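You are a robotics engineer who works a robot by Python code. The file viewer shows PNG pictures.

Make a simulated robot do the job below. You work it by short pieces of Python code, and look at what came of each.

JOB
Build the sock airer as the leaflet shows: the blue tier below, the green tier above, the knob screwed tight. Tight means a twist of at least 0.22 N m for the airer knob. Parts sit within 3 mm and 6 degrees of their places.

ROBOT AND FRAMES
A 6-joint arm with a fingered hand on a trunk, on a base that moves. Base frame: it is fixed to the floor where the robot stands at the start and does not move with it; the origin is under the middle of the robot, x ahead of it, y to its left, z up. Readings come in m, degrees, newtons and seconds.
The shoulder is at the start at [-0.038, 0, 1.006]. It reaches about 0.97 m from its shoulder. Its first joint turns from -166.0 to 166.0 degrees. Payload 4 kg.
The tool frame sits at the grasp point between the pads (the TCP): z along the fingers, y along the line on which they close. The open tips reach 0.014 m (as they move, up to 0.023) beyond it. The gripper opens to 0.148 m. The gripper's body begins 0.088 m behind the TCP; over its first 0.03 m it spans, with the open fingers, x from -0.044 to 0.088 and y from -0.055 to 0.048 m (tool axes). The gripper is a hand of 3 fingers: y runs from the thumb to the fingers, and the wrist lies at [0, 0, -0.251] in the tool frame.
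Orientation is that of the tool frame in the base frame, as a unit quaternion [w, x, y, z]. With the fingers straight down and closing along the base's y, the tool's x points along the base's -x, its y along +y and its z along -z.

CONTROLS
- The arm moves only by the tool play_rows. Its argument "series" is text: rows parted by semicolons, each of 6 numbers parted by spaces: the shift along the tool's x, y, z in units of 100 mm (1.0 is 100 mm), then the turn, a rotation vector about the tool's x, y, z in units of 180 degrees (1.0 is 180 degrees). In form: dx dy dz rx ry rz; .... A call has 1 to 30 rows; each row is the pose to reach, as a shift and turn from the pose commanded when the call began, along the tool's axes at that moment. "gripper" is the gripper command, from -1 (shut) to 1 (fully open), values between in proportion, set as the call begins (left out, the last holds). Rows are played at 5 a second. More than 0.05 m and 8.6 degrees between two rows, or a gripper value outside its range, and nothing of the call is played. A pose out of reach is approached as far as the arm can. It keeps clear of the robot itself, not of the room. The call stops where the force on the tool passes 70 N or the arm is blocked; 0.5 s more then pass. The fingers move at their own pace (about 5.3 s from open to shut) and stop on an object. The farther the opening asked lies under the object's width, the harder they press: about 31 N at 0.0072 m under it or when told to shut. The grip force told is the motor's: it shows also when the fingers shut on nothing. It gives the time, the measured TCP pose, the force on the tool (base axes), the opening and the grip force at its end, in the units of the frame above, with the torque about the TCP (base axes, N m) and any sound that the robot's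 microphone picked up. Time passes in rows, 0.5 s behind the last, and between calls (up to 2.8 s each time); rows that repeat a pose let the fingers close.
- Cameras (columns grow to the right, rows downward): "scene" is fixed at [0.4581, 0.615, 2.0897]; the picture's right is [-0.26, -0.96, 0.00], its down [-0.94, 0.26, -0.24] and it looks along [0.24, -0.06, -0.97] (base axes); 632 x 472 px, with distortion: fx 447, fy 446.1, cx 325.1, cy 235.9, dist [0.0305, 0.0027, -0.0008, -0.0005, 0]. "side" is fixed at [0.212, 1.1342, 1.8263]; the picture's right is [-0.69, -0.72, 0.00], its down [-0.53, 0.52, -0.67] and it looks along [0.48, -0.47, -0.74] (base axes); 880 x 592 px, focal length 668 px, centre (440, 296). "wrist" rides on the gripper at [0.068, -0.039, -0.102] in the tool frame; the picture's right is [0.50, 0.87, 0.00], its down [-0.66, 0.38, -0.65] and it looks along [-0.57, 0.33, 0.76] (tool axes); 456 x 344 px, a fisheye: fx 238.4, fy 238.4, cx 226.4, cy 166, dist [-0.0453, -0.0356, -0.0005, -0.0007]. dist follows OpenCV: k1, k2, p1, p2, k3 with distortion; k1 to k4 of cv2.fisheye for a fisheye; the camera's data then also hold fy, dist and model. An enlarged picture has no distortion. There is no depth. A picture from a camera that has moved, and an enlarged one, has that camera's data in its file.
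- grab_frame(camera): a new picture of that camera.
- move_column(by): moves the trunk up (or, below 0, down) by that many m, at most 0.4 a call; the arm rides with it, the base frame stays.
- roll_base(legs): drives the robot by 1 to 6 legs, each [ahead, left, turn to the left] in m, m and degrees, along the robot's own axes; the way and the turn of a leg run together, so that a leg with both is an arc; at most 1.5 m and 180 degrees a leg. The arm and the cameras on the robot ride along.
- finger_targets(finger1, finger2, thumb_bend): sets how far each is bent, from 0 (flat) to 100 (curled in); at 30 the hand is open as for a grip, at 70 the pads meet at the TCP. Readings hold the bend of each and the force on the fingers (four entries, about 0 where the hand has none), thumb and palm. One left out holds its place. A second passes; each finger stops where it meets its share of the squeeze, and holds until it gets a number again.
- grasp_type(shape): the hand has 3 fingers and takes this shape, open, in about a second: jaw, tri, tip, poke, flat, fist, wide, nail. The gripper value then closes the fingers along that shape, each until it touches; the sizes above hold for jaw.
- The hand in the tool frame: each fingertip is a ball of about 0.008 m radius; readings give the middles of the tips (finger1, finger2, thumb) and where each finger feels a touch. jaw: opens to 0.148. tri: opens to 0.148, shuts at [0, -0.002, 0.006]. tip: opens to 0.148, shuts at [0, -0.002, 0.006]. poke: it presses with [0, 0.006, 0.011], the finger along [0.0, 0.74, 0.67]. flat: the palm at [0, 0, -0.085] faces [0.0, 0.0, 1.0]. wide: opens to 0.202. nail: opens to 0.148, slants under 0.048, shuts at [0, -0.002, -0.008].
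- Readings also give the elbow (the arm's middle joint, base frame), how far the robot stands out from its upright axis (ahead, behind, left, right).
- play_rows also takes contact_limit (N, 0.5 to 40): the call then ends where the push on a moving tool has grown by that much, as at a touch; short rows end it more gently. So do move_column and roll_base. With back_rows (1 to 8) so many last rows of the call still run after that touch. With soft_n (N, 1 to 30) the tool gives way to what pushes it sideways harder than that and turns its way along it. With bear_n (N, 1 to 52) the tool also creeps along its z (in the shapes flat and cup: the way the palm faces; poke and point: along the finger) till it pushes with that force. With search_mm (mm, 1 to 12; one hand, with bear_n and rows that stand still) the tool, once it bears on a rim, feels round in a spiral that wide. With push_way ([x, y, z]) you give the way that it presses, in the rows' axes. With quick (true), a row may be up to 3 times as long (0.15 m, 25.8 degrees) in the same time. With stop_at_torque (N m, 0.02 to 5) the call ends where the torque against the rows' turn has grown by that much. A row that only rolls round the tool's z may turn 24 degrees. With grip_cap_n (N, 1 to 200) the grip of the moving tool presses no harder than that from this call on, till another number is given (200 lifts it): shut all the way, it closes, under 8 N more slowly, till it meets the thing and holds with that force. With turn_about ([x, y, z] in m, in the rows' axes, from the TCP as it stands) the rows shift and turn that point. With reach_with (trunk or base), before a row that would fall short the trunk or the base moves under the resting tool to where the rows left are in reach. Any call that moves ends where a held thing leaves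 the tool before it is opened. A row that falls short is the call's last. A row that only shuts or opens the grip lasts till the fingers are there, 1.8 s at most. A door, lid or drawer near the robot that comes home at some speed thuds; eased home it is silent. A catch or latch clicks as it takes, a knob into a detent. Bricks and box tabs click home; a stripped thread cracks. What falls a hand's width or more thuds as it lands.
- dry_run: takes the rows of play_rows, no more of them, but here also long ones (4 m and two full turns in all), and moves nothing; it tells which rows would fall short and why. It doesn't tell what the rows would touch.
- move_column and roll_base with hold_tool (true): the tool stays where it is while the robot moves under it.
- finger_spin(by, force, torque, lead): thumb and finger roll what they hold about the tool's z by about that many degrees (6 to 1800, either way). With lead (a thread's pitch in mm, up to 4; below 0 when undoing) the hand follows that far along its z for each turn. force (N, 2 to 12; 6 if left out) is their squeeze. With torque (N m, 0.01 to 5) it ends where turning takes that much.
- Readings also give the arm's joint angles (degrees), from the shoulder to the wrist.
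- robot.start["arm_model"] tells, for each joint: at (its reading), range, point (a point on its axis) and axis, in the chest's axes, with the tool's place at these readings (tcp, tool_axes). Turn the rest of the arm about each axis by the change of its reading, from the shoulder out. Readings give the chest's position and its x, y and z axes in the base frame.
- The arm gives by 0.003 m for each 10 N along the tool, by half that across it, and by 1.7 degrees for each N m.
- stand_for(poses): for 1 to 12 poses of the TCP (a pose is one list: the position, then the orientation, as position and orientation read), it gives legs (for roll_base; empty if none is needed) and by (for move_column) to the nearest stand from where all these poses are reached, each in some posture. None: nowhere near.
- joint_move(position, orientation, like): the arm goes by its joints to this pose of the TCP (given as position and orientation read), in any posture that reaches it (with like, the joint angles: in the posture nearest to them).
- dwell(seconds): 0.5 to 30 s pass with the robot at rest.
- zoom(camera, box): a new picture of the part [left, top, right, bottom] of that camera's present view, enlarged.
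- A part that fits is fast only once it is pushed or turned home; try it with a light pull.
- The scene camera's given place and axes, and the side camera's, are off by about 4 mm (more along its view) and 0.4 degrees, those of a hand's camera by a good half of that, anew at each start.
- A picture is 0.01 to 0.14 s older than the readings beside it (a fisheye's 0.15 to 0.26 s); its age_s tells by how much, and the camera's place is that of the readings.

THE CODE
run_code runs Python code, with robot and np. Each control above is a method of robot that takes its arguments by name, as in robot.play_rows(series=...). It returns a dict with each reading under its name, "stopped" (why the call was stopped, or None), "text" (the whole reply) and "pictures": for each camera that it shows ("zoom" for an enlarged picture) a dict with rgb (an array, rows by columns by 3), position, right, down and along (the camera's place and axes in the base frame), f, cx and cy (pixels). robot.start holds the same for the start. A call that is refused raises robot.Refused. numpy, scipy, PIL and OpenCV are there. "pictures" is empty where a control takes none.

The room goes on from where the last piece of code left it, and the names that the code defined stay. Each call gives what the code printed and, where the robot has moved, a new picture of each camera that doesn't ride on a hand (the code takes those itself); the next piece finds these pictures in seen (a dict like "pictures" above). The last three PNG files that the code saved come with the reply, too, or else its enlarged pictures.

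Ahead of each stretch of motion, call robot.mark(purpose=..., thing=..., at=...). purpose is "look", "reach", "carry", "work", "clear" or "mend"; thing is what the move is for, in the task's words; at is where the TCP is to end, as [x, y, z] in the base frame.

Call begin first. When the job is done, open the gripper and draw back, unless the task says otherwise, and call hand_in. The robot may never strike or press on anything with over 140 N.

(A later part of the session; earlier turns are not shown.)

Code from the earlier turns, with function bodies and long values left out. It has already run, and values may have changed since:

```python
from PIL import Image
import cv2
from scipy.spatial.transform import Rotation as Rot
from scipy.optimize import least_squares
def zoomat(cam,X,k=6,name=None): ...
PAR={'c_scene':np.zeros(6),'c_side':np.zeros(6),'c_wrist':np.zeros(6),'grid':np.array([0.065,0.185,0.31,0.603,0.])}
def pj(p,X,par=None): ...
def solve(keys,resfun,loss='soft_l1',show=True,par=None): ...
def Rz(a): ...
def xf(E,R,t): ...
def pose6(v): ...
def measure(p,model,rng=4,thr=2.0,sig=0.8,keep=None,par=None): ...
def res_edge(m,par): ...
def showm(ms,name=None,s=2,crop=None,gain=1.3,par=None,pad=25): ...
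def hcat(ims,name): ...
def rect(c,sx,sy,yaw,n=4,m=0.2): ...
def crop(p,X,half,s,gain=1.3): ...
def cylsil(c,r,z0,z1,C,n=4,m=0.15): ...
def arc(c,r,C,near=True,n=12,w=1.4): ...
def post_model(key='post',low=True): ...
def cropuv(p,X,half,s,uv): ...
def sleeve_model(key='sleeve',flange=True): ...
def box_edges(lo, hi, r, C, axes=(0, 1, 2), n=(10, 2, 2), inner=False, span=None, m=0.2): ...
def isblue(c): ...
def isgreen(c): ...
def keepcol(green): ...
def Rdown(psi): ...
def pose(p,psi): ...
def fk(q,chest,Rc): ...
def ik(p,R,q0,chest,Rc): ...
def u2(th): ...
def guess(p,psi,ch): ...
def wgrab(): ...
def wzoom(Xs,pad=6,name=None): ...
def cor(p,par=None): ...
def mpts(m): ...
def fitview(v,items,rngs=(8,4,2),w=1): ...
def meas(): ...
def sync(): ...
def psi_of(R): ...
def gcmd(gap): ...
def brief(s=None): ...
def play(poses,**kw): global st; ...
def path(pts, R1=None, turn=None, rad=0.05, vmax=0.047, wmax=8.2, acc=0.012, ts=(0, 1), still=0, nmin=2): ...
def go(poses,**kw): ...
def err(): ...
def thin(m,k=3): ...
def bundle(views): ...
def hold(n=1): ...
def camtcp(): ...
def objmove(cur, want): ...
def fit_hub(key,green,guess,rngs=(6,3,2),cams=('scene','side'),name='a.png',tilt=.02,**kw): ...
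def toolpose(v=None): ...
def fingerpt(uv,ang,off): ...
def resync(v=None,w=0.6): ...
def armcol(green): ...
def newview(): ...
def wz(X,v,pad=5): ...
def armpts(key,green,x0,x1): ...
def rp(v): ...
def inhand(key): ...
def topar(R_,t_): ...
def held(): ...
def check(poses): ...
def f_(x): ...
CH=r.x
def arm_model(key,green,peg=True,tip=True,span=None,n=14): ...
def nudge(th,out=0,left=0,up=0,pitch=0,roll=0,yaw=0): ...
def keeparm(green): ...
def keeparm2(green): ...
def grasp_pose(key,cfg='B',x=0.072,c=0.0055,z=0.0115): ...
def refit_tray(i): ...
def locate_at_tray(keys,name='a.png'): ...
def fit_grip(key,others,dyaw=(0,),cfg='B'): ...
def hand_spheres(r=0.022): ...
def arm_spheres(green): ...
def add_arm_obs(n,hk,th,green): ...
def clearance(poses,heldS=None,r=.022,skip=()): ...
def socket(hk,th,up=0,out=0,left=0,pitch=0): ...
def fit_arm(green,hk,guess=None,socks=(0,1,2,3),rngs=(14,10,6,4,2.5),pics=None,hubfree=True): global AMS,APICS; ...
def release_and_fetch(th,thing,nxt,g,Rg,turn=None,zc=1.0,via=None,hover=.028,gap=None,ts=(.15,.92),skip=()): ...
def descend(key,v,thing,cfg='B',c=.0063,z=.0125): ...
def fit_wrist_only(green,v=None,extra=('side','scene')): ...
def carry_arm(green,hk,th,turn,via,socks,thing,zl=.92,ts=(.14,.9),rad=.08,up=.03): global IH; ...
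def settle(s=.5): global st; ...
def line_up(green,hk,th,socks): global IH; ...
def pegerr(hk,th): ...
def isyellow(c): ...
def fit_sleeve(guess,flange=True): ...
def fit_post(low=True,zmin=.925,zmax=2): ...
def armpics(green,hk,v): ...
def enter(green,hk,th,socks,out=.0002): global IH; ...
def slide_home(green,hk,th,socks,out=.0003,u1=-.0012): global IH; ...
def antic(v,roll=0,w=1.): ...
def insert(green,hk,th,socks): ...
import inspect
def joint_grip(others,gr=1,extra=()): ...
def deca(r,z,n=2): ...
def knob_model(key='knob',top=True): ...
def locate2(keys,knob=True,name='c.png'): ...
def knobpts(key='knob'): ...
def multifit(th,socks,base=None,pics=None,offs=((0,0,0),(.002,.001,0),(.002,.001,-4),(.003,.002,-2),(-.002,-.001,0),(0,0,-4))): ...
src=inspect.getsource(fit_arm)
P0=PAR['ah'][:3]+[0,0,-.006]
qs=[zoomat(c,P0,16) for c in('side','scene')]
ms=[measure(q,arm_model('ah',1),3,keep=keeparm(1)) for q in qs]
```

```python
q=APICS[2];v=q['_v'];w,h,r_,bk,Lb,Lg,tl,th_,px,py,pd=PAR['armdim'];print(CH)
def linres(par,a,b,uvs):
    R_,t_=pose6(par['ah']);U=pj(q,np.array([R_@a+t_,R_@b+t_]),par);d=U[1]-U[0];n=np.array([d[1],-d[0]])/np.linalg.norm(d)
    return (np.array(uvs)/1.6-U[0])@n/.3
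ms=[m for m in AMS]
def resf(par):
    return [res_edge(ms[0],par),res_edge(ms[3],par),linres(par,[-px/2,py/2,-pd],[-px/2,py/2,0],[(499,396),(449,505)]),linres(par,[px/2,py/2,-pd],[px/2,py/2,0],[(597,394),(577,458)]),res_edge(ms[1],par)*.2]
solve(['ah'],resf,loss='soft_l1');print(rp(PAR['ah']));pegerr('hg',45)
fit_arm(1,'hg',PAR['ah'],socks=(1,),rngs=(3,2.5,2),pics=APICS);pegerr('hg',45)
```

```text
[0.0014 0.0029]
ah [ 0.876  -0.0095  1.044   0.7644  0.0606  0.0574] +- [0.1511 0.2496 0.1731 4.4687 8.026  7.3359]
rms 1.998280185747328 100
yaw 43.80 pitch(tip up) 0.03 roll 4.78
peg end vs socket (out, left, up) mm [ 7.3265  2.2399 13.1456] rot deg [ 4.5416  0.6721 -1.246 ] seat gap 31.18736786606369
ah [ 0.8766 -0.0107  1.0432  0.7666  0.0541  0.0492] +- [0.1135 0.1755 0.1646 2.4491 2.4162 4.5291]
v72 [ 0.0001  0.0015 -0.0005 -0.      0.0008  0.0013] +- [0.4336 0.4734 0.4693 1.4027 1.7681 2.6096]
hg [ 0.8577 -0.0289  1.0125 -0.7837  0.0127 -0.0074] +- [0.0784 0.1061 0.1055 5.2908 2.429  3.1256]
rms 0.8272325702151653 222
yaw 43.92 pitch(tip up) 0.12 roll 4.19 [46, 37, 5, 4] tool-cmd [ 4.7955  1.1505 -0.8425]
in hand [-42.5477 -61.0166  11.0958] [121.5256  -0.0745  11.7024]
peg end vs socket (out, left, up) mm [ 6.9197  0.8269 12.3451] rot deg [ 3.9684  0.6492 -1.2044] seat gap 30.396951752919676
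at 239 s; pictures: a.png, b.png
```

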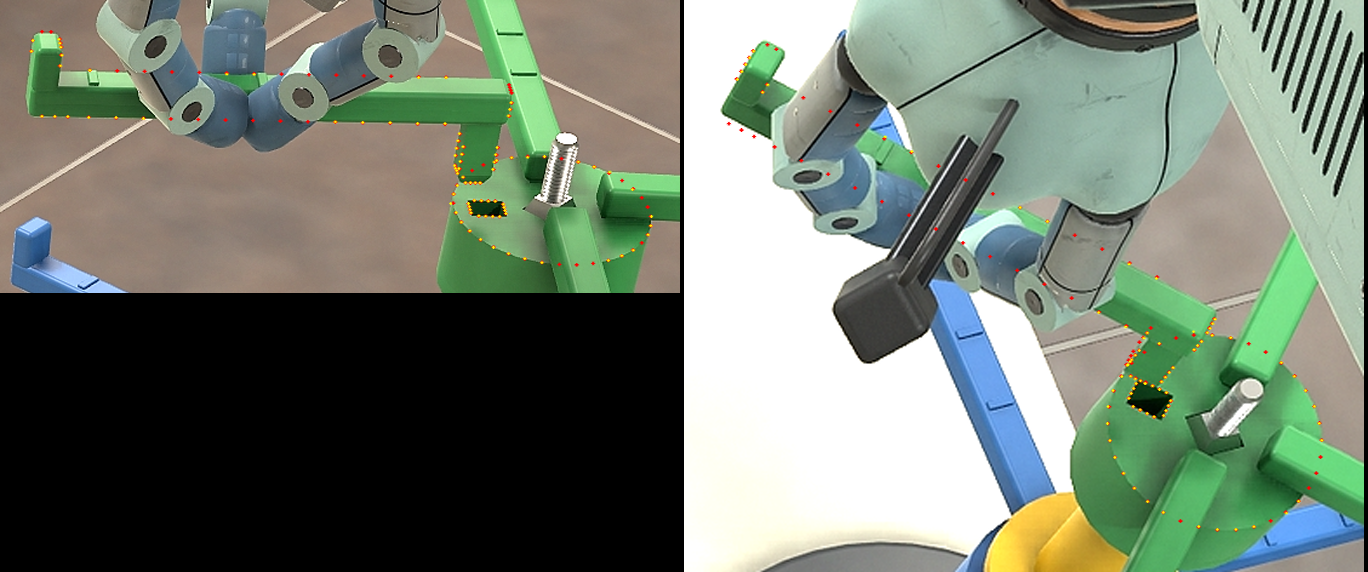

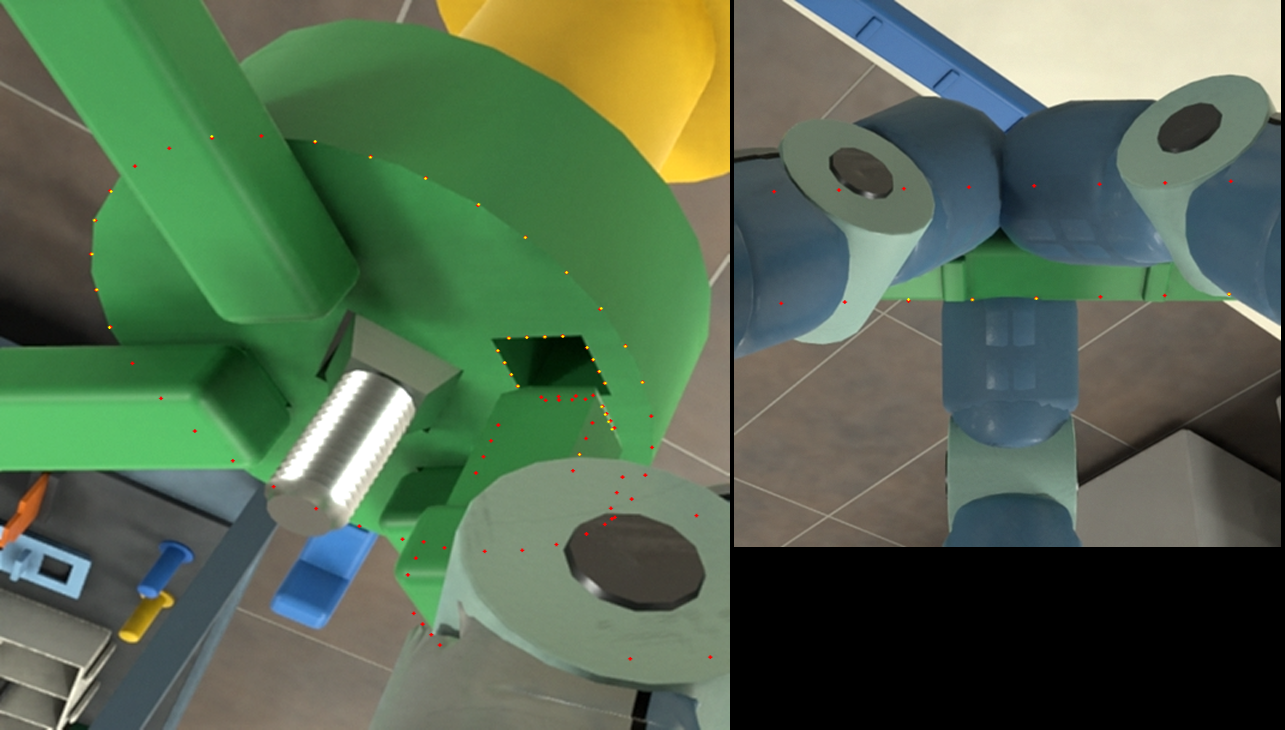

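```python
def frozen(model,key,p):
    E=model(PAR,cor(p,PAR)['position']);R,t=pose6(PAR[key]);El=xf(E,R.T,-R.T@t)
    return lambda par,C: xf(El,*pose6(par[key]))
src2=src.replace("    print(rp(PAR['ah']),[len","    AMS=ms\n    print(rp(PAR['ah']),[len").replace("measure(q,arm_model('ah',green),","measure(q,frozen(arm_model('ah',green),'ah',q),")
exec(src2,globals())
multifit(45,(1,),offs=[(0,0,0),(0,0,-4),(.001,.0005,-6)])
```

```text
67 yaw 43.79 pitch(tip up) 0.01 roll 5.42 [ 0.8771 -0.0115  1.0426]
64 yaw 43.12 pitch(tip up) -0.11 roll 2.28 [ 0.8767 -0.0111  1.0426]
70 yaw 43.64 pitch(tip up) -0.02 roll 4.32 [ 0.8771 -0.0115  1.0425]
ah [ 0.8763 -0.0106  1.043   0.7486  0.0292  0.033 ] +- [0.1203 0.1759 0.1922 3.2805 9.3205 8.4787]
v72 [ 0.0001  0.0017 -0.0001  0.0003  0.0006  0.0019] +- [0.4244 0.4269 0.4106 1.4492 1.6256 2.6346]
hg [ 0.8577 -0.0289  1.0125 -0.7859  0.012  -0.0062] +- [0.0769 0.1051 0.104  5.2913 2.3874 3.0449]
rms 1.1095956233803992 236
yaw 42.90 pitch(tip up) -0.25 roll 2.51 [49, 42, 10, 5] tool-cmd [ 4.7952  1.4678 -0.4491]
in hand [-42.6435 -61.3621  11.656 ] [120.5342   0.4423  10.0118]
peg end vs socket (out, left, up) mm [ 6.6822  0.5689 12.1399] rot deg [ 2.2679  0.9305 -2.0966] seat gap 30.209460344955865
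at 239 s; pictures: a.png, b.png
```

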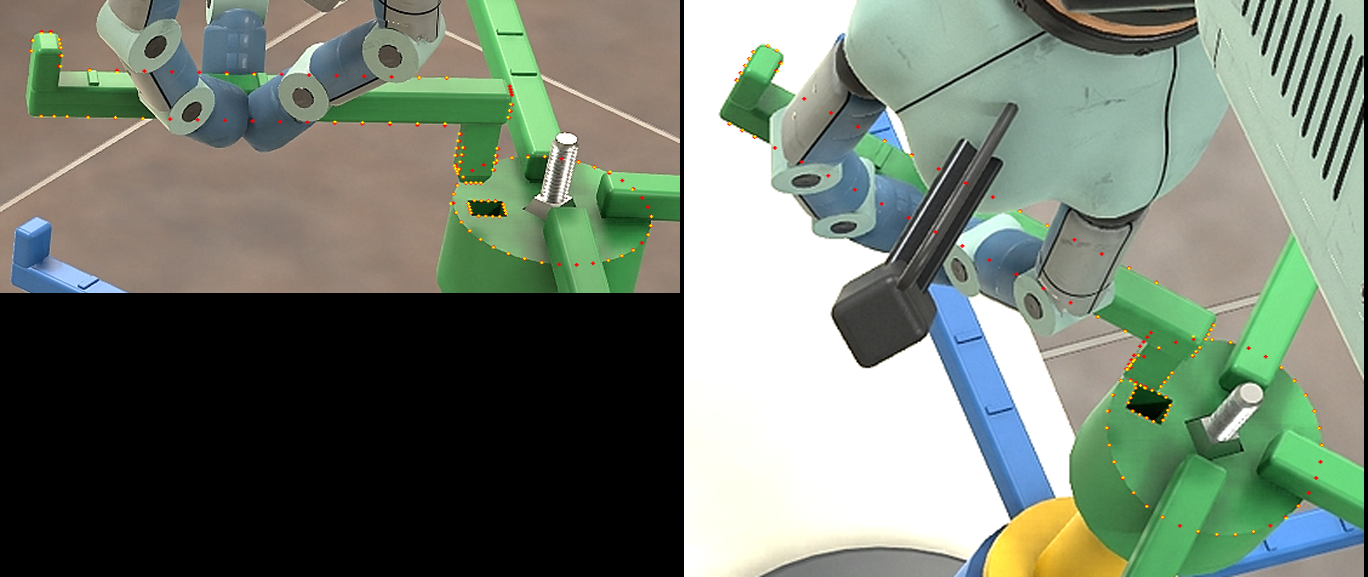

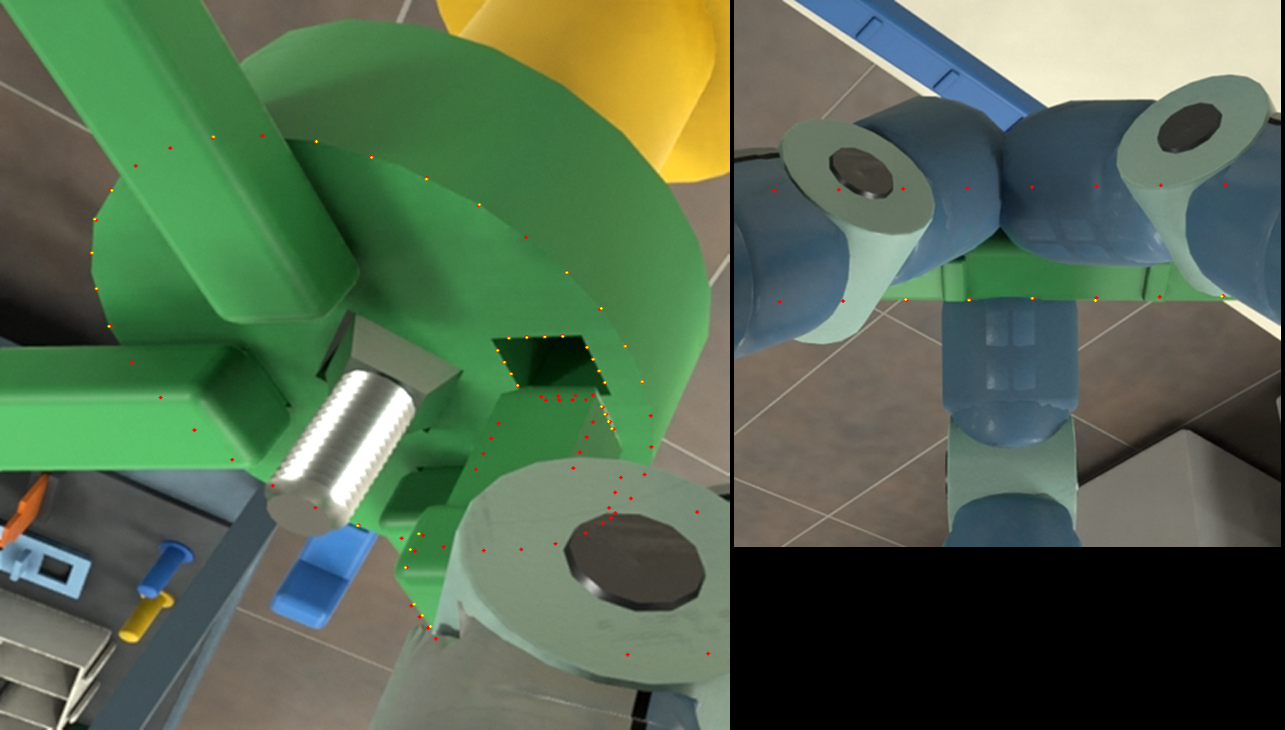

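```python
b0=PAR['ah'].copy();Ra,ta=pose6(b0);out=[]
import io,contextlib
for dl,ro in [(0,3),(0,6),(0,9),(-.001,6),(.001,6),(-.001,9)]:
    g0=topar(Ra@Rot.from_euler('X',ro,degrees=True).as_matrix(),ta+Ra@[0,dl,dl*.56])
    with contextlib.redirect_stdout(io.StringIO()): fit_arm(1,'hg',g0,socks=(1,),rngs=(6,4,3,2.5),pics=APICS)
    sc=sum((np.abs(res_edge(m,PAR))<1.2).sum() for m in AMS);out.append((sc,PAR['ah'].copy()));print(sc,rp(PAR['ah']),PAR['ah'][:3])
fit_arm(1,'hg',max(out,key=lambda a:a[0])[1],socks=(1,),rngs=(4,3,2.5),pics=APICS);pegerr('hg',45)
```

```text
64 yaw 43.18 pitch(tip up) -0.09 roll 2.24 [ 0.8768 -0.0112  1.0425]
65 yaw 43.53 pitch(tip up) -0.03 roll 7.56 [ 0.8762 -0.0102  1.0432]
66 yaw 43.54 pitch(tip up) -0.03 roll 7.65 [ 0.8762 -0.0103  1.0432]
62 yaw 43.34 pitch(tip up) -0.05 roll 3.85 [ 0.8767 -0.011   1.0427]
69 yaw 43.33 pitch(tip up) -0.10 roll 3.96 [ 0.8765 -0.0107  1.043 ]
66 yaw 43.54 pitch(tip up) -0.03 roll 7.65 [ 0.8762 -0.0103  1.0432]
ah [ 0.8768 -0.0112  1.0425  0.7536  0.0274  0.0278] +- [0.1462 0.2022 0.1541 3.1824 8.5901 8.0048]
v72 [ 0.0001  0.0016 -0.0003  0.0004  0.0001  0.0007] +- [0.349  0.4173 0.3521 1.4961 1.3477 2.1736]
hg [ 0.8577 -0.0288  1.0125 -0.785   0.0124 -0.0068] +- [0.0759 0.1048 0.1027 5.1945 2.3867 2.9944]
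rms 1.033039218765615 231
yaw 43.18 pitch(tip up) -0.09 roll 2.23 [47, 41, 9, 5] tool-cmd [ 4.792   1.2602 -0.5736]
in hand [-43.1471 -60.941   12.0337] [120.8611   0.2645   9.7505]
peg end vs socket (out, left, up) mm [ 6.6596 -0.3242 11.6665] rot deg [ 1.9939  0.8269 -1.8601] seat gap 29.740948986468176
at 239 s; pictures: a.png, b.png
```

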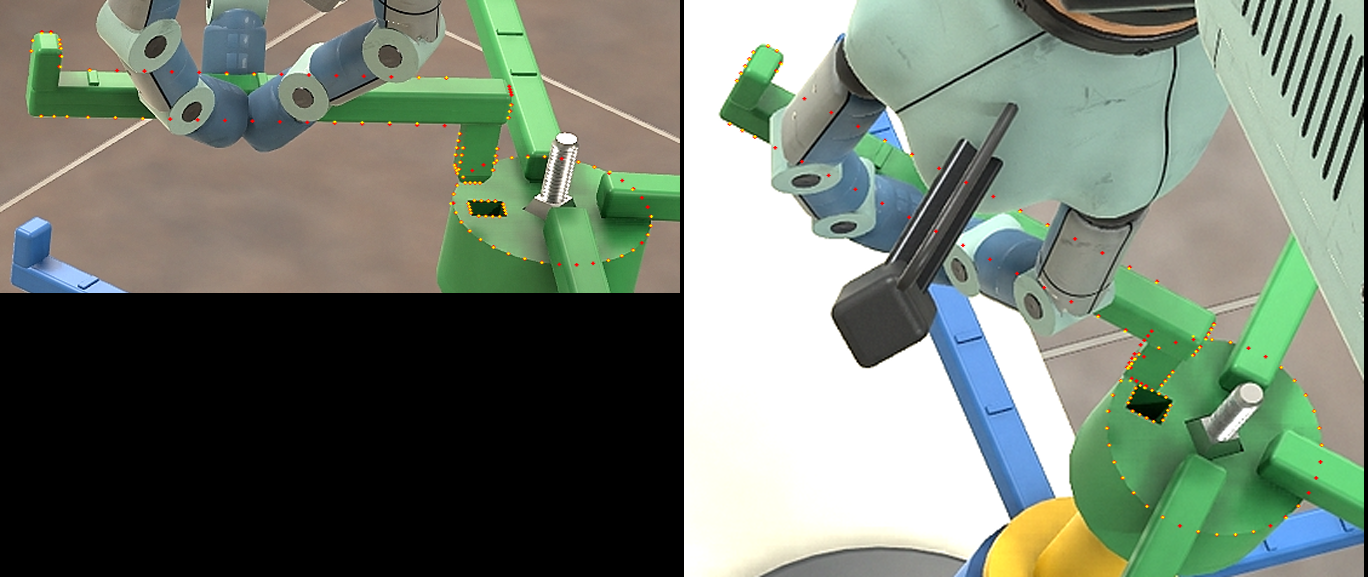

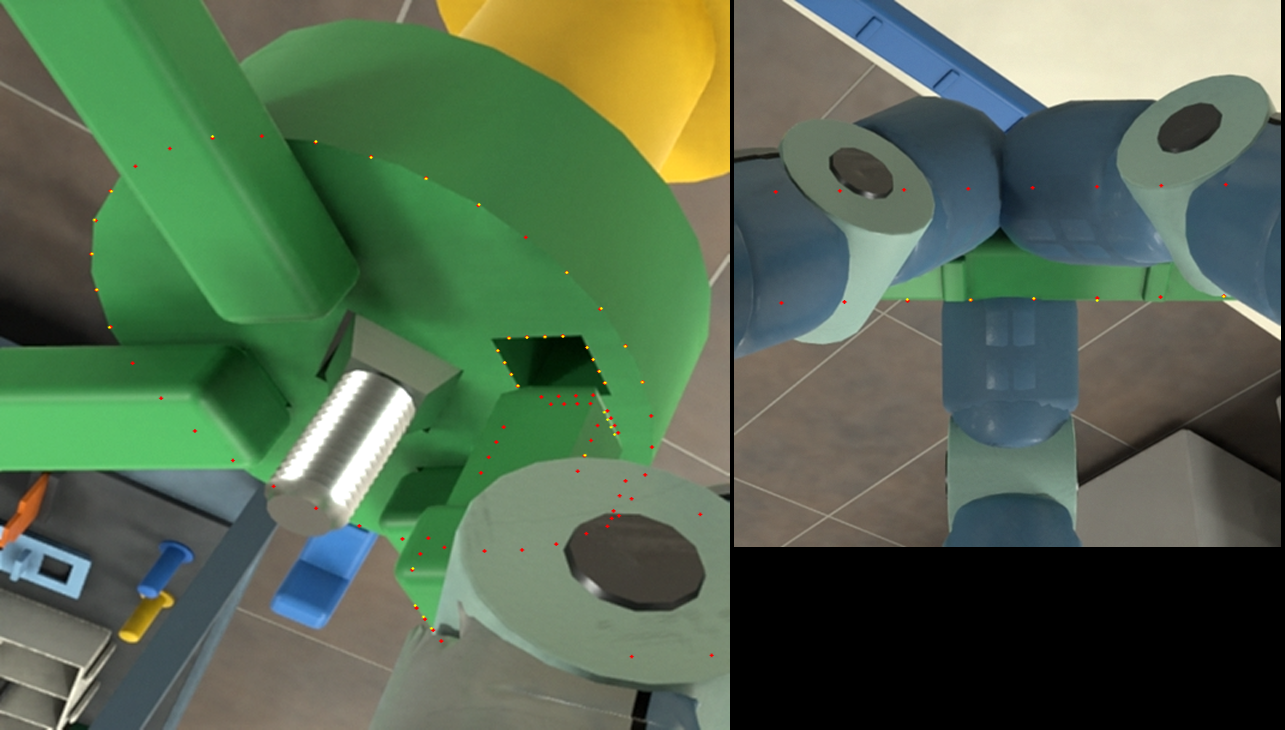

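```python
v=APICS[2]['_v'];Ra,ta=pose6(PAR['ah'])
qw=wz(np.array([ta+Ra@p for p in([-.008,0,.012],[.007,0,-.022],[-.008,.006,0],[.008,-.006,-.01])]),v,3)
def wire(q,s,gain=1.7,key='ah'):
    im=cv2.resize(np.clip(q['rgb']*gain,0,255).astype(np.uint8),None,fx=s,fy=s,interpolation=cv2.INTER_CUBIC);R,t=pose6(PAR[key])
    def box(a,b):
        for ax in range(3):
            o=[i for i in range(3) if i!=ax]
            for i in(0,1):
                for j in(0,1):
                    p=np.array(a,float);p[o[0]]=(a,b)[i][o[0]];p[o[1]]=(a,b)[j][o[1]];e=p.copy();e[ax]=b[ax]
                    U=(pj(q,np.array([R@p+t,R@e+t]),PAR)+.5)*s-.5;cv2.line(im,tuple((U[0]*16).astype(int)),tuple((U[1]*16).astype(int)),(255,0,0),1,cv2.LINE_AA,4)
    box([-px/2,-py/2,-pd],[px/2,py/2,0]);box([-bk,-w/2,0],[.135,w/2,h]);return im
Image.fromarray(cv2.resize(np.clip(qw['rgb']*1.9,0,255).astype(np.uint8),None,fx=2,fy=2,interpolation=cv2.INTER_CUBIC)).save('a.png');Image.fromarray(wire(qw,2)).save('b.png')
qt=[zoomat(c,ta+Ra@[.125,0,.01],24) for c in('side','scene')];hcat([wire(qt[0],1,1.5),wire(qt[1],1.25,1.3)],'c.png')
```

```text
at 239 s; pictures: a.png, b.png, c.png
```

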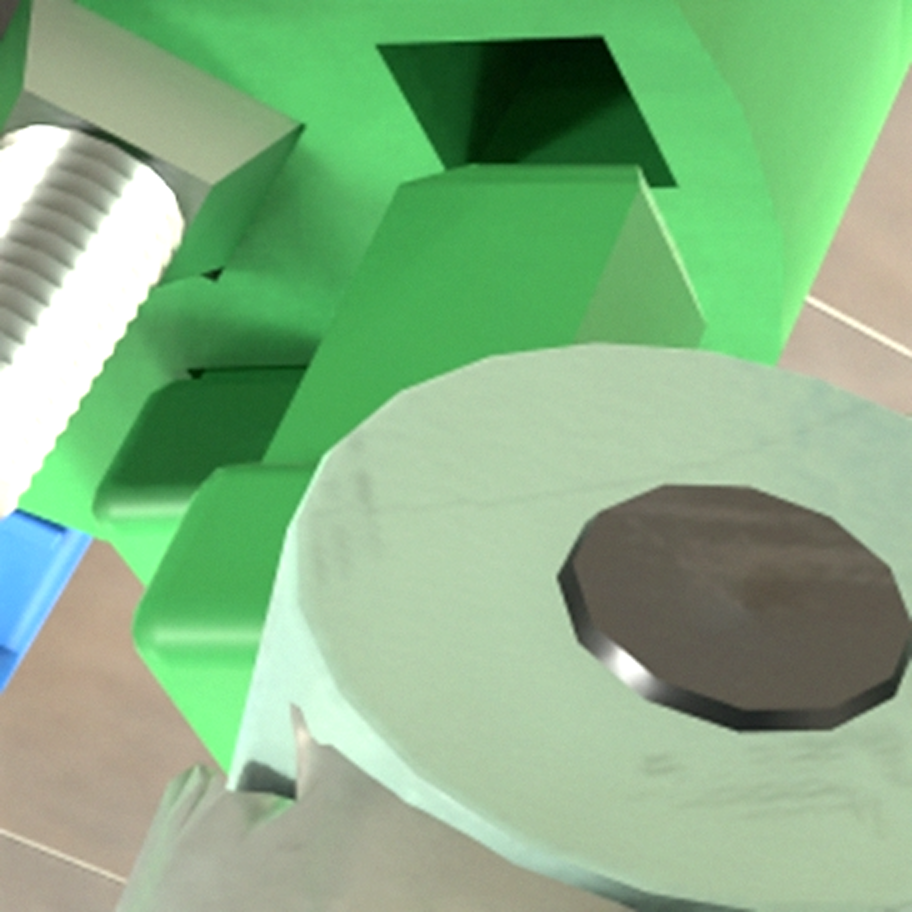

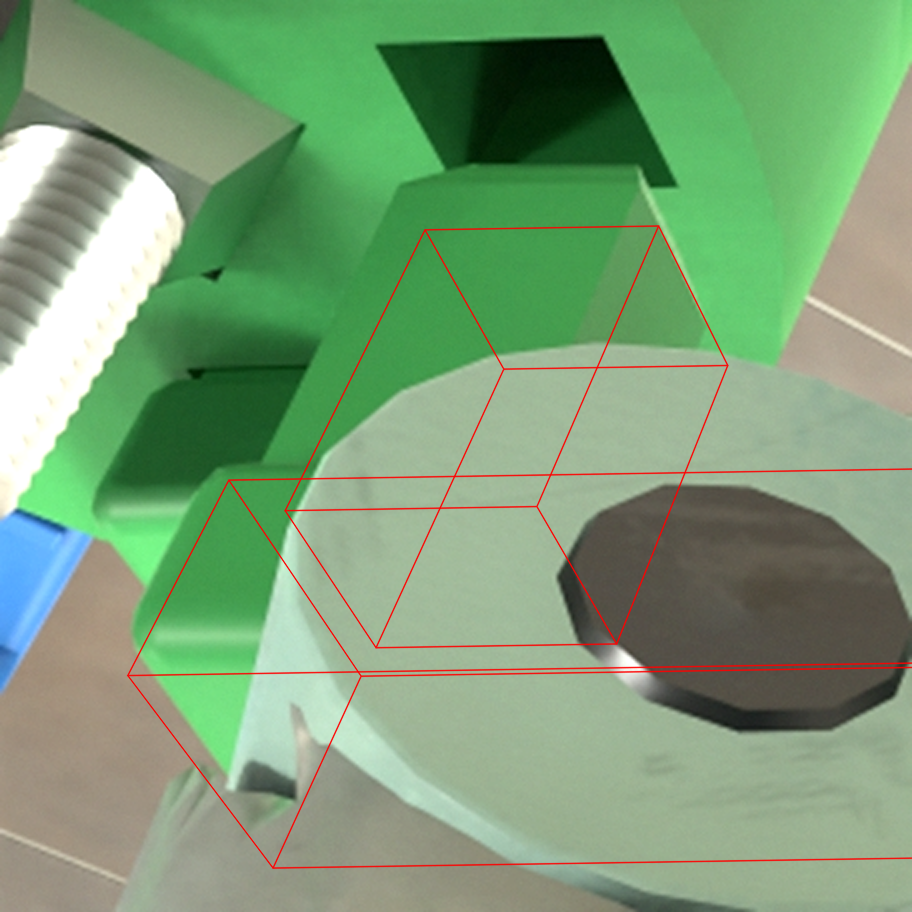

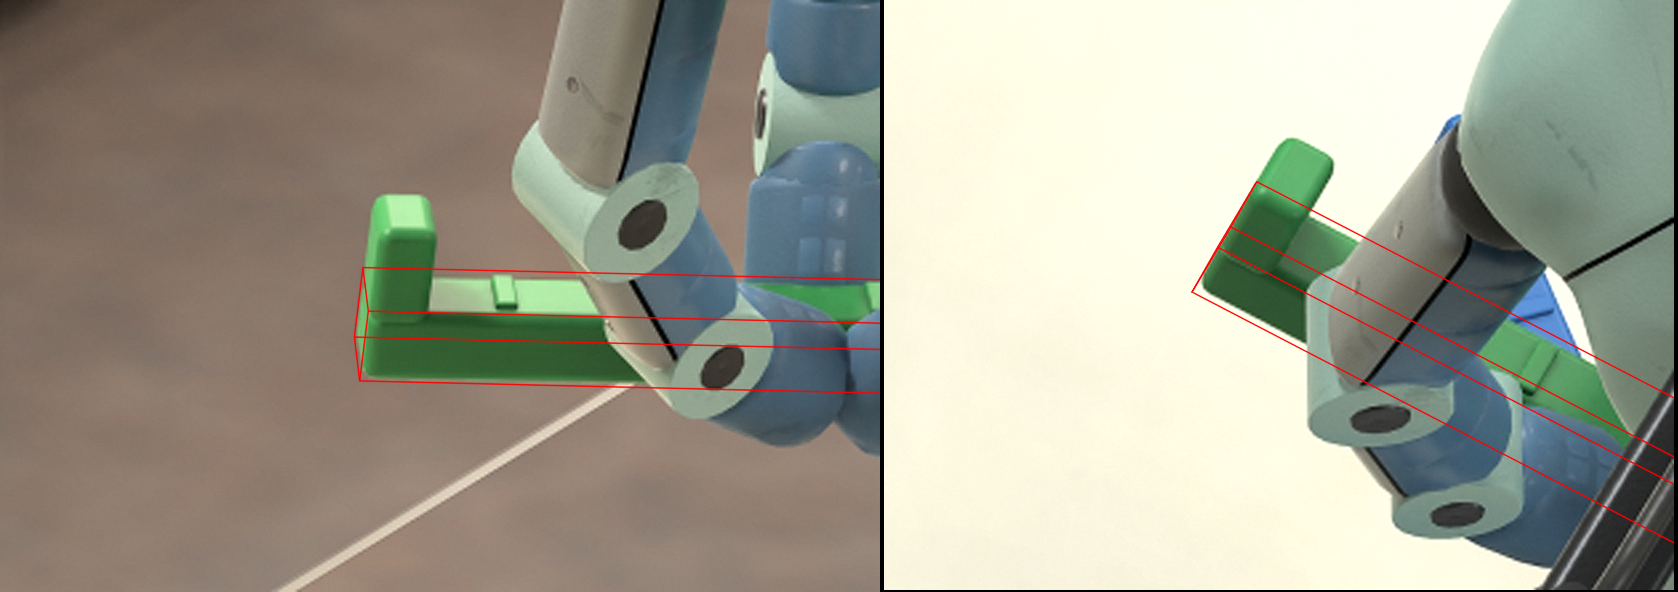

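```python
pts=[([-px/2,py/2,-pd],(400,184)),([px/2,py/2,-pd],(643,181)),([px/2,-py/2,-pd],(706,326))]
def cres(par):
    R,t=pose6(par['ah']);return (pj(qw,np.array([R@p+t for p,_ in pts]),par)-np.array([u for _,u in pts])/2)/.3
ms=list(AMS)
solve(['ah'],lambda par:[cres(par),res_edge(ms[0],par)*.5,res_edge(ms[3],par),res_edge(ms[1],par)*.2],loss='linear');print(rp(PAR['ah']))
for rng in(5,3):
    ms=[measure(q,frozen(arm_model('ah',1),'ah',q),rng,keep=keeparm2(1),thr=1.5) for q in APICS]
    solve(['ah'],lambda par:[cres(par)]+[res_edge(m,par) for m in ms],loss='soft_l1');print(rp(PAR['ah']))
fit_arm(1,'hg',PAR['ah'],socks=(1,),rngs=(4,3,2.5),pics=APICS);pegerr('hg',45);print(sum((np.abs(res_edge(m,PAR))<1.2).sum() for m in AMS))
Image.fromarray(wire(qw,2)).save('c.png')
```

```text
ah [ 0.8752 -0.0086  1.0435  0.729   0.0316  0.0357] +- [0.0612 0.1406 0.1236 2.4309 3.1528 3.4592]
rms 1.4221511221905654 99
yaw 41.77 pitch(tip up) -0.32 roll 2.71
ah [ 0.8753 -0.0094  1.0429  0.7329  0.0378  0.0387] +- [0.0415 0.1096 0.1023 2.3175 3.2403 2.6428]
rms 3.536750750833898 132
yaw 42.00 pitch(tip up) -0.20 roll 3.10
ah [ 0.8753 -0.0094  1.0428  0.7319  0.0339  0.0365] +- [0.031  0.101  0.0889 1.893  2.484  1.9108]
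rms 2.870935966853117 120
yaw 41.94 pitch(tip up) -0.26 roll 2.84
ah [ 0.8753 -0.0096  1.0427  0.7347  0.0354  0.0365] +- [0.1318 0.1772 0.1712 2.5591 5.6918 5.0617]
v72 [-0.0006  0.0018 -0.0002 -0.0001  0.0006  0.0072] +- [0.605  0.4103 0.4131 1.4209 1.7892 3.8792]
hg [ 0.8577 -0.0289  1.0125 -0.7842  0.0124 -0.0064] +- [0.0754 0.1045 0.1027 5.1772 2.3699 2.9836]
rms 1.0630338741471383 216
yaw 42.10 pitch(tip up) -0.19 roll 2.91 [26, 33, 22, 5] tool-cmd [ 4.4148  1.7762 -0.4852]
in hand [-41.4716 -62.1054  11.7918] [119.4314   0.5169  10.4182]
peg end vs socket (out, left, up) mm [ 6.6894  2.0909 11.7869] rot deg [ 2.6497  0.8679 -2.9935] seat gap 29.8599095876082
62
at 239 s; pictures: a.png, b.png, c.png
```

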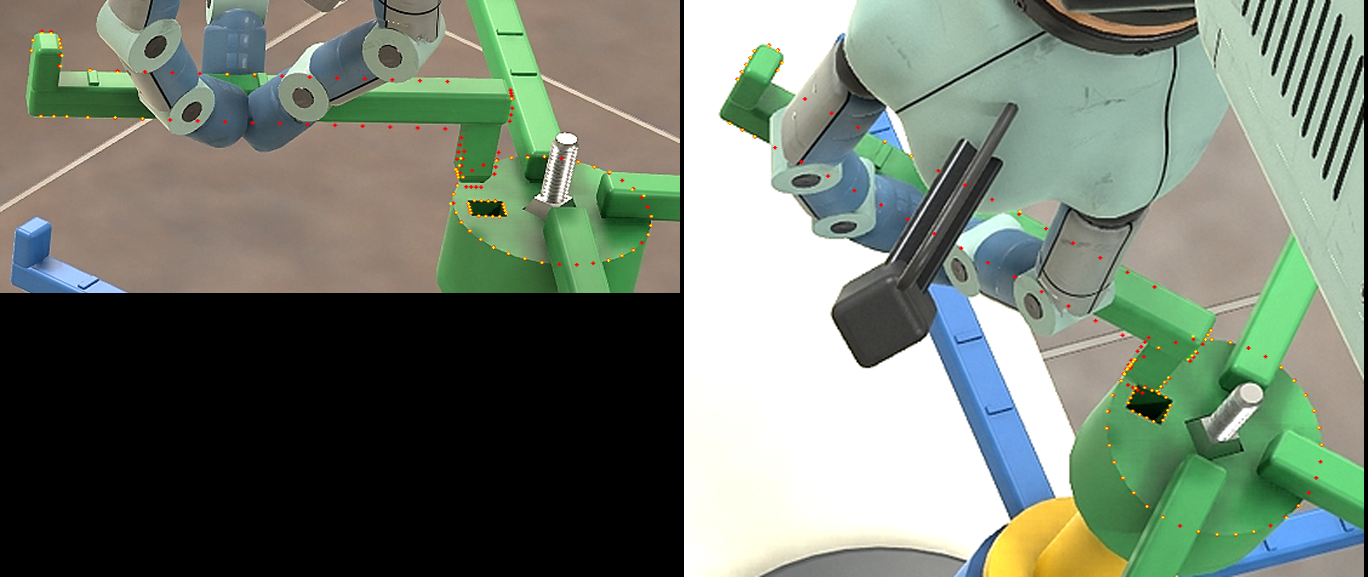

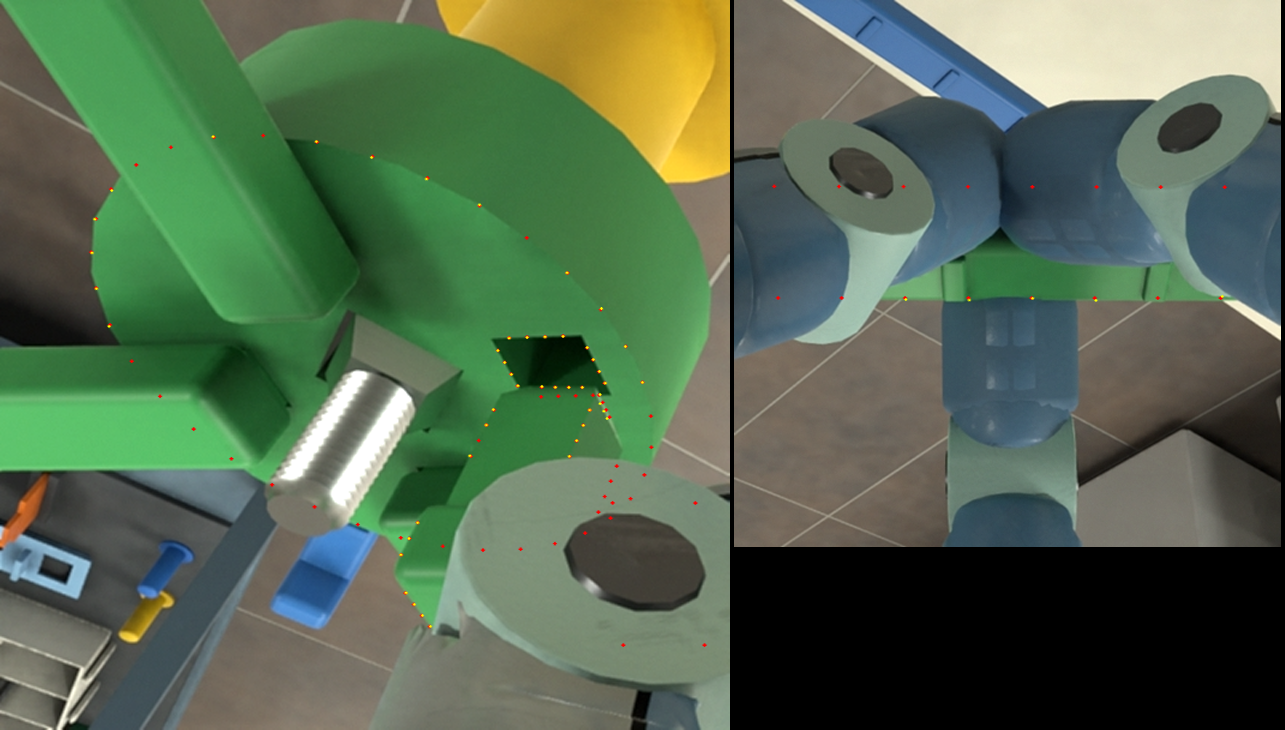

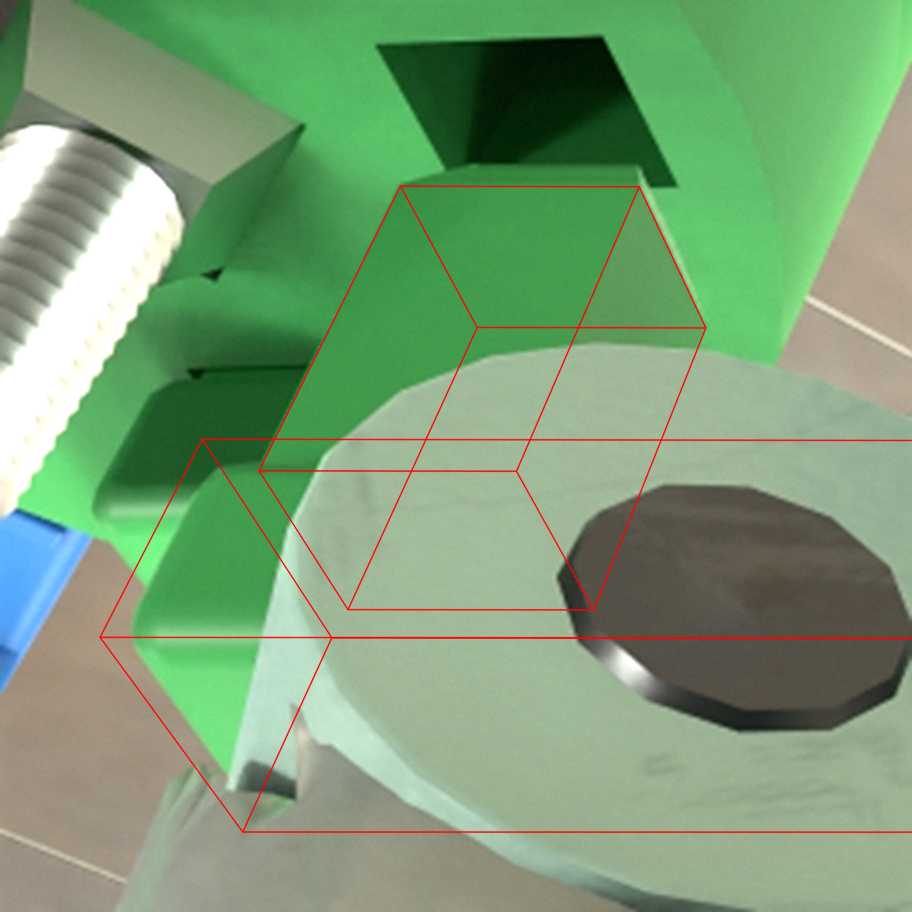

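```python
obs={'on':[(qs[0],np.array([587,570])/1.5),(qs[1],np.array([536,495])/2),(qw,np.array([643,181])/2)],
     'in':[(qs[0],np.array([696,571])/1.5),(qs[1],np.array([648,546])/2),(qw,np.array([400,184])/2)],
     'of':[(qs[0],np.array([572,528])/1.5),(qw,np.array([706,326])/2)],
     's_on':[(qs[0],np.array([629,702])/1.5),(qs[1],np.array([541,602])/2),(qw,np.array([604,36])/2)],
     's_in':[(qs[0],np.array([747,703])/1.5),(qs[1],np.array([657,659])/2),(qw,np.array([375,45])/2)]}
Rs,ts_=pose6(socket('hg',45))
for k,o in obs.items():
    r=least_squares(lambda X:np.concatenate([pj(q,X[None],PAR)[0]-u+.25 for q,u in o]),PAR['ah'][:3]);print(k,Rs.T@(r.x-ts_)*1000,r.fun.round(1))
def cres2(par):
    R,t=pose6(par['ah']);L={'on':[px/2,py/2,-pd],'in':[-px/2,py/2,-pd],'of':[px/2,-py/2,-pd]}
    return np.concatenate([pj(q,(R@L[k]+t)[None],par)[0]-u+.25 for k in L for q,u in obs[k]])/.4
b0=PAR['ah'].copy()
for ro in(0,3,6,9,12):
    Ra,ta=pose6(b0);Rn=Ra@Rot.from_euler('X',ro,degrees=True).as_matrix();PAR['ah']=topar(Rn,ta);g0=PAR['ah'].copy()
    rollres=lambda par:[(Rot.from_matrix(Rn.T@pose6(par['ah'])[0]).as_rotvec()[0])/1e-4]
    solve(['ah'],lambda par:[cres2(par),(par['ah'][3:]-g0[3:])/1e-4],show=False,loss='linear')
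    for rng in(14,8,4,3):
        ms=[measure(q,frozen(arm_model('ah',1,peg=False),'ah',q),rng,keep=keeparm(1),thr=1.5) for q in APICS]
        r=solve(['ah'],lambda par:[cres2(par),rollres(par)]+[res_edge(m,par) for m in ms],loss='soft_l1',show=False)
    print(rp(PAR['ah']),PAR['ah'][:3],r.cost,len(r.fun),np.abs(cres2(PAR)).mean());out.append((r.cost,PAR['ah'].copy()))
```

```text
on [12.2943  6.0836 13.9242] [-0.6  4.5 -5.9  3.1 -2.2  6.1]
in [ 2.4109  6.6345 14.5018] [ 1.2  3.7 -7.   5.8 -1.   7.1]
of [12.7738 -0.6091 14.6891] [-0.5  0.4 -0.3  0.3]
s_on [ 5.3282  4.1424 -0.0896] [ 0.3  0.1 -0.4 -0.1 -0.   0.2]
s_in [-5.301   4.091  -0.0143] [-0.4  0.3  0.1 -0.1 -0.2  0.1]
yaw 42.66 pitch(tip up) -0.32 roll 2.91 [ 0.8758 -0.0102  1.0432] 185.487728561304 62 10.041144777622858
yaw 43.32 pitch(tip up) -0.10 roll 5.91 [ 0.8762 -0.0103  1.0432] 169.2672034755049 62 9.50947941497651
yaw 44.01 pitch(tip up) 0.12 roll 8.91 [ 0.8767 -0.0109  1.0428] 180.5398640382606 59 9.639681297584662
yaw 44.87 pitch(tip up) 0.27 roll 11.90 [ 0.8775 -0.0119  1.0425] 198.26180526499962 58 10.015588086217345
yaw 45.70 pitch(tip up) 0.52 roll 14.90 [ 0.8782 -0.0126  1.0422] 214.8833092588752 56 10.736329304375358
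at 239 s; pictures: none, as the robot has not moved
```

```python
print([q.get('age_s') for q in APICS])
settle(.5)
fit_arm(1,'hg',np.array([0.8764,-0.0106,1.0428,0.75,0.035,0.037]),socks=(1,),rngs=(16,10,6,4,2.5));pegerr('hg',45);print(sum((np.abs(res_edge(m,PAR))<1.2).sum() for m in AMS))
```

```text
[0.071, 0.096, 0.174, 0.174]
t 239.2; stopped None; position [0.927, 0.0427, 1.0527]; ft_force [-0.3, 0.9, 0.5]; wrist_torque [0.0, 0.01, 0.03]; finger_gap 0.0125; gripper_force 11.6; bend [72.0, 65.0, 67.0]; finger forces [9.6, 11.4, 0.0, 0.0, 8.7, 0.0]; fingertips [[0.0069, 0.0001, 0.0023], [-0.0144, 0.0084, 0.0065], [0.0006, -0.01, 0.0043]]; joint angles [15.0, 26.0, 0.0, 82.4, -2.2, 57.9, -26.1]; {'mean force': [-0.18, -0.12, -0.31], 'touch': [[0.0034, 0.0007, 0.0032], [-0.0094, 0.0057, 0.006], [-0.0014, -0.0062, 0.0037]]}
ah [ 0.8811 -0.0147  1.0423  0.8402  0.0416  0.0359] +- [0.1365 0.1882 0.1826 2.3019 5.8546 6.2912]
v73 [ 0.0002  0.0011 -0.0005  0.0016 -0.     -0.0005] +- [0.3831 0.6094 0.4656 3.155  1.4076 2.5703]
hg [ 0.8577 -0.0289  1.0125 -0.7841  0.0115 -0.0066] +- [0.0816 0.1114 0.1108 5.3662 2.5917 3.1457]
rms 0.9315665077184512 244
yaw 48.13 pitch(tip up) 0.40 roll 3.12 [52, 41, 10, 5] tool-cmd [ 4.8083  0.8266 -0.8561]
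in hand [-47.1222 -57.3649  12.6144] [125.7795  -0.8217  10.5895]
peg end vs socket (out, left, up) mm [ 7.3265 -5.4827 11.5182] rot deg [2.9561 0.4215 3.0421] seat gap 29.56514294916235
91
at 239 s; pictures: scene, side, a.png, b.png
```

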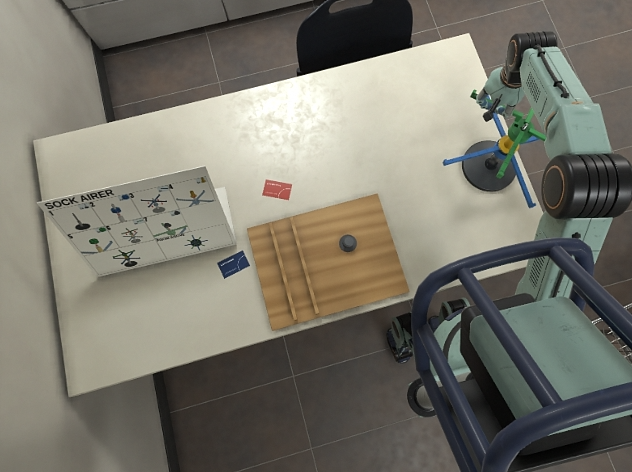

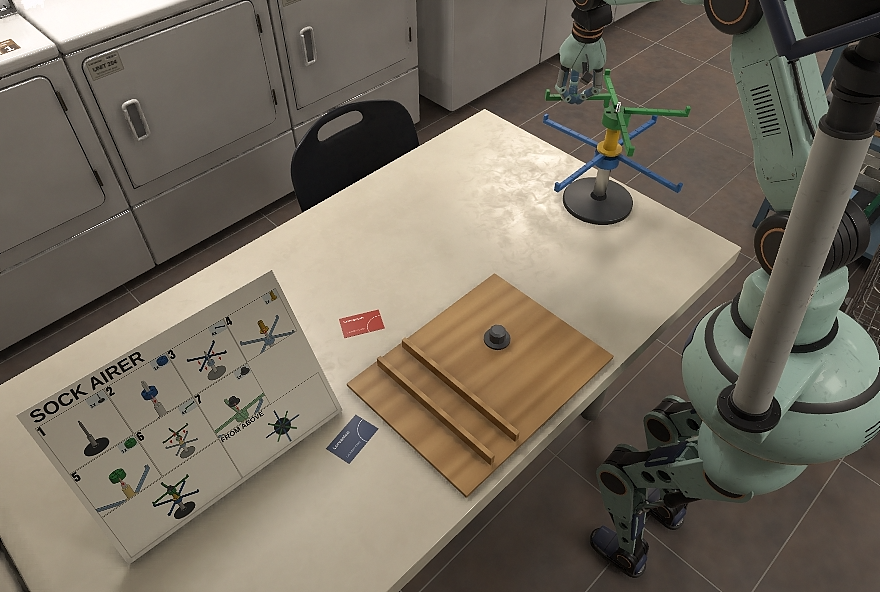

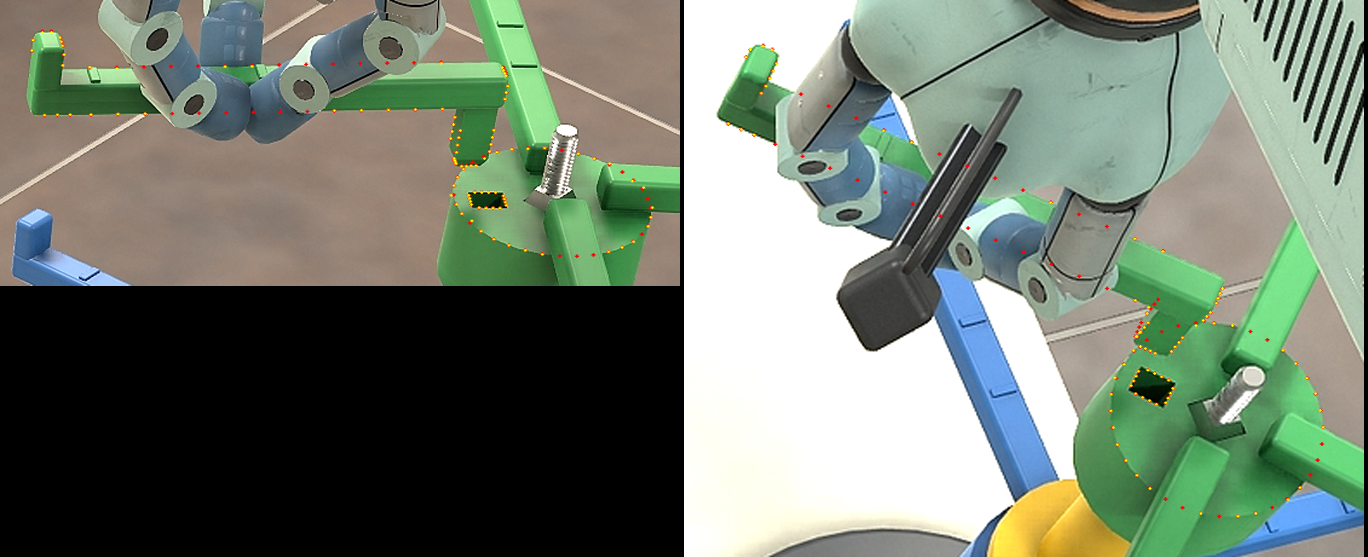

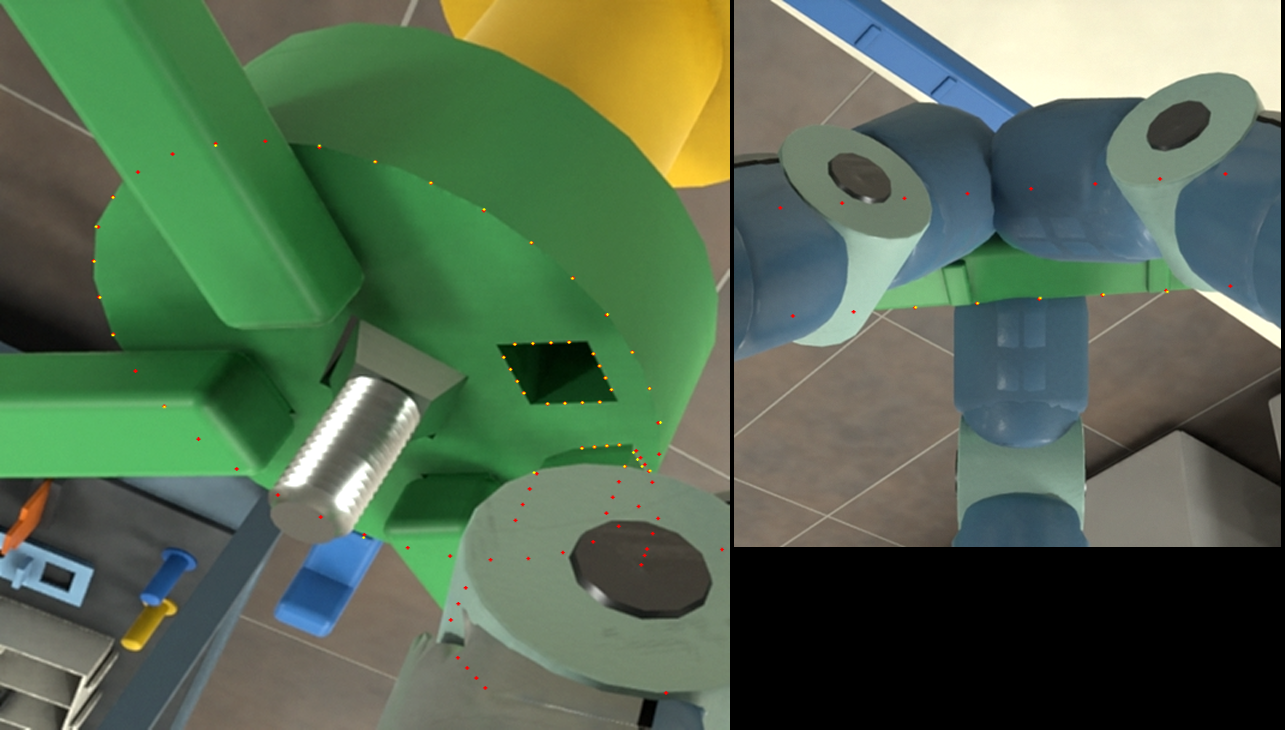

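```python
antic(APICS[2]['_v'],w=.5)
line_up(1,'hg',45,(1,));print(sum((np.abs(res_edge(m,PAR))<1.2).sum() for m in AMS))
```

```text
anticipated yaw change -1.94
t 241.1; stopped None; position [0.9194, 0.0409, 1.0467]; ft_force [0.0, -0.6, -1.1]; wrist_torque [0.01, -0.03, -0.03]; finger_gap 0.0125; gripper_force 11.7; bend [72.0, 65.0, 67.0]; finger forces [9.2, 12.0, 0.1, 0.0, 8.6, 0.1]; fingertips [[0.0057, 0.0012, 0.0024], [-0.0145, 0.0082, 0.0076], [0.0006, -0.01, 0.0043]]; joint angles [14.9, 23.8, 0.0, 87.6, -4.1, 52.0, -23.8]; {'mean force': [0.08, 0.18, -0.38], 'touch': [[0.0017, 0.0011, 0.0032], [-0.0106, 0.0064, 0.0061], [-0.0018, -0.0058, 0.0044]]}
ah [ 0.8705 -0.0151  1.0349  0.7661  0.0281 -0.0059] +- [0.0997 0.1537 0.1444 2.0737 4.7184 4.3923]
v74 [ 0.0003  0.0007 -0.0002  0.0044 -0.0005  0.0002] +- [0.388  0.5535 0.4186 2.9152 1.5831 2.4557]
hg [ 0.8577 -0.0289  1.0125 -0.781   0.0131 -0.0086] +- [0.0814 0.1119 0.1113 5.605  2.5116 3.2322]
rms 0.9993464679492711 237
yaw 43.88 pitch(tip up) 1.36 roll 0.93 [53, 38, 19, 5] tool-cmd [ 4.6443  0.394  -0.3462]
in hand [-44.0493 -59.9804  13.0487] [122.2692  -0.7876  11.4029]
peg end vs socket (out, left, up) mm [-0.1922  0.9476  4.0982] rot deg [ 0.7194 -0.4926 -1.3604] seat gap 22.09025650987129
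98
at 241 s; pictures: scene, side, a.png, b.png
```

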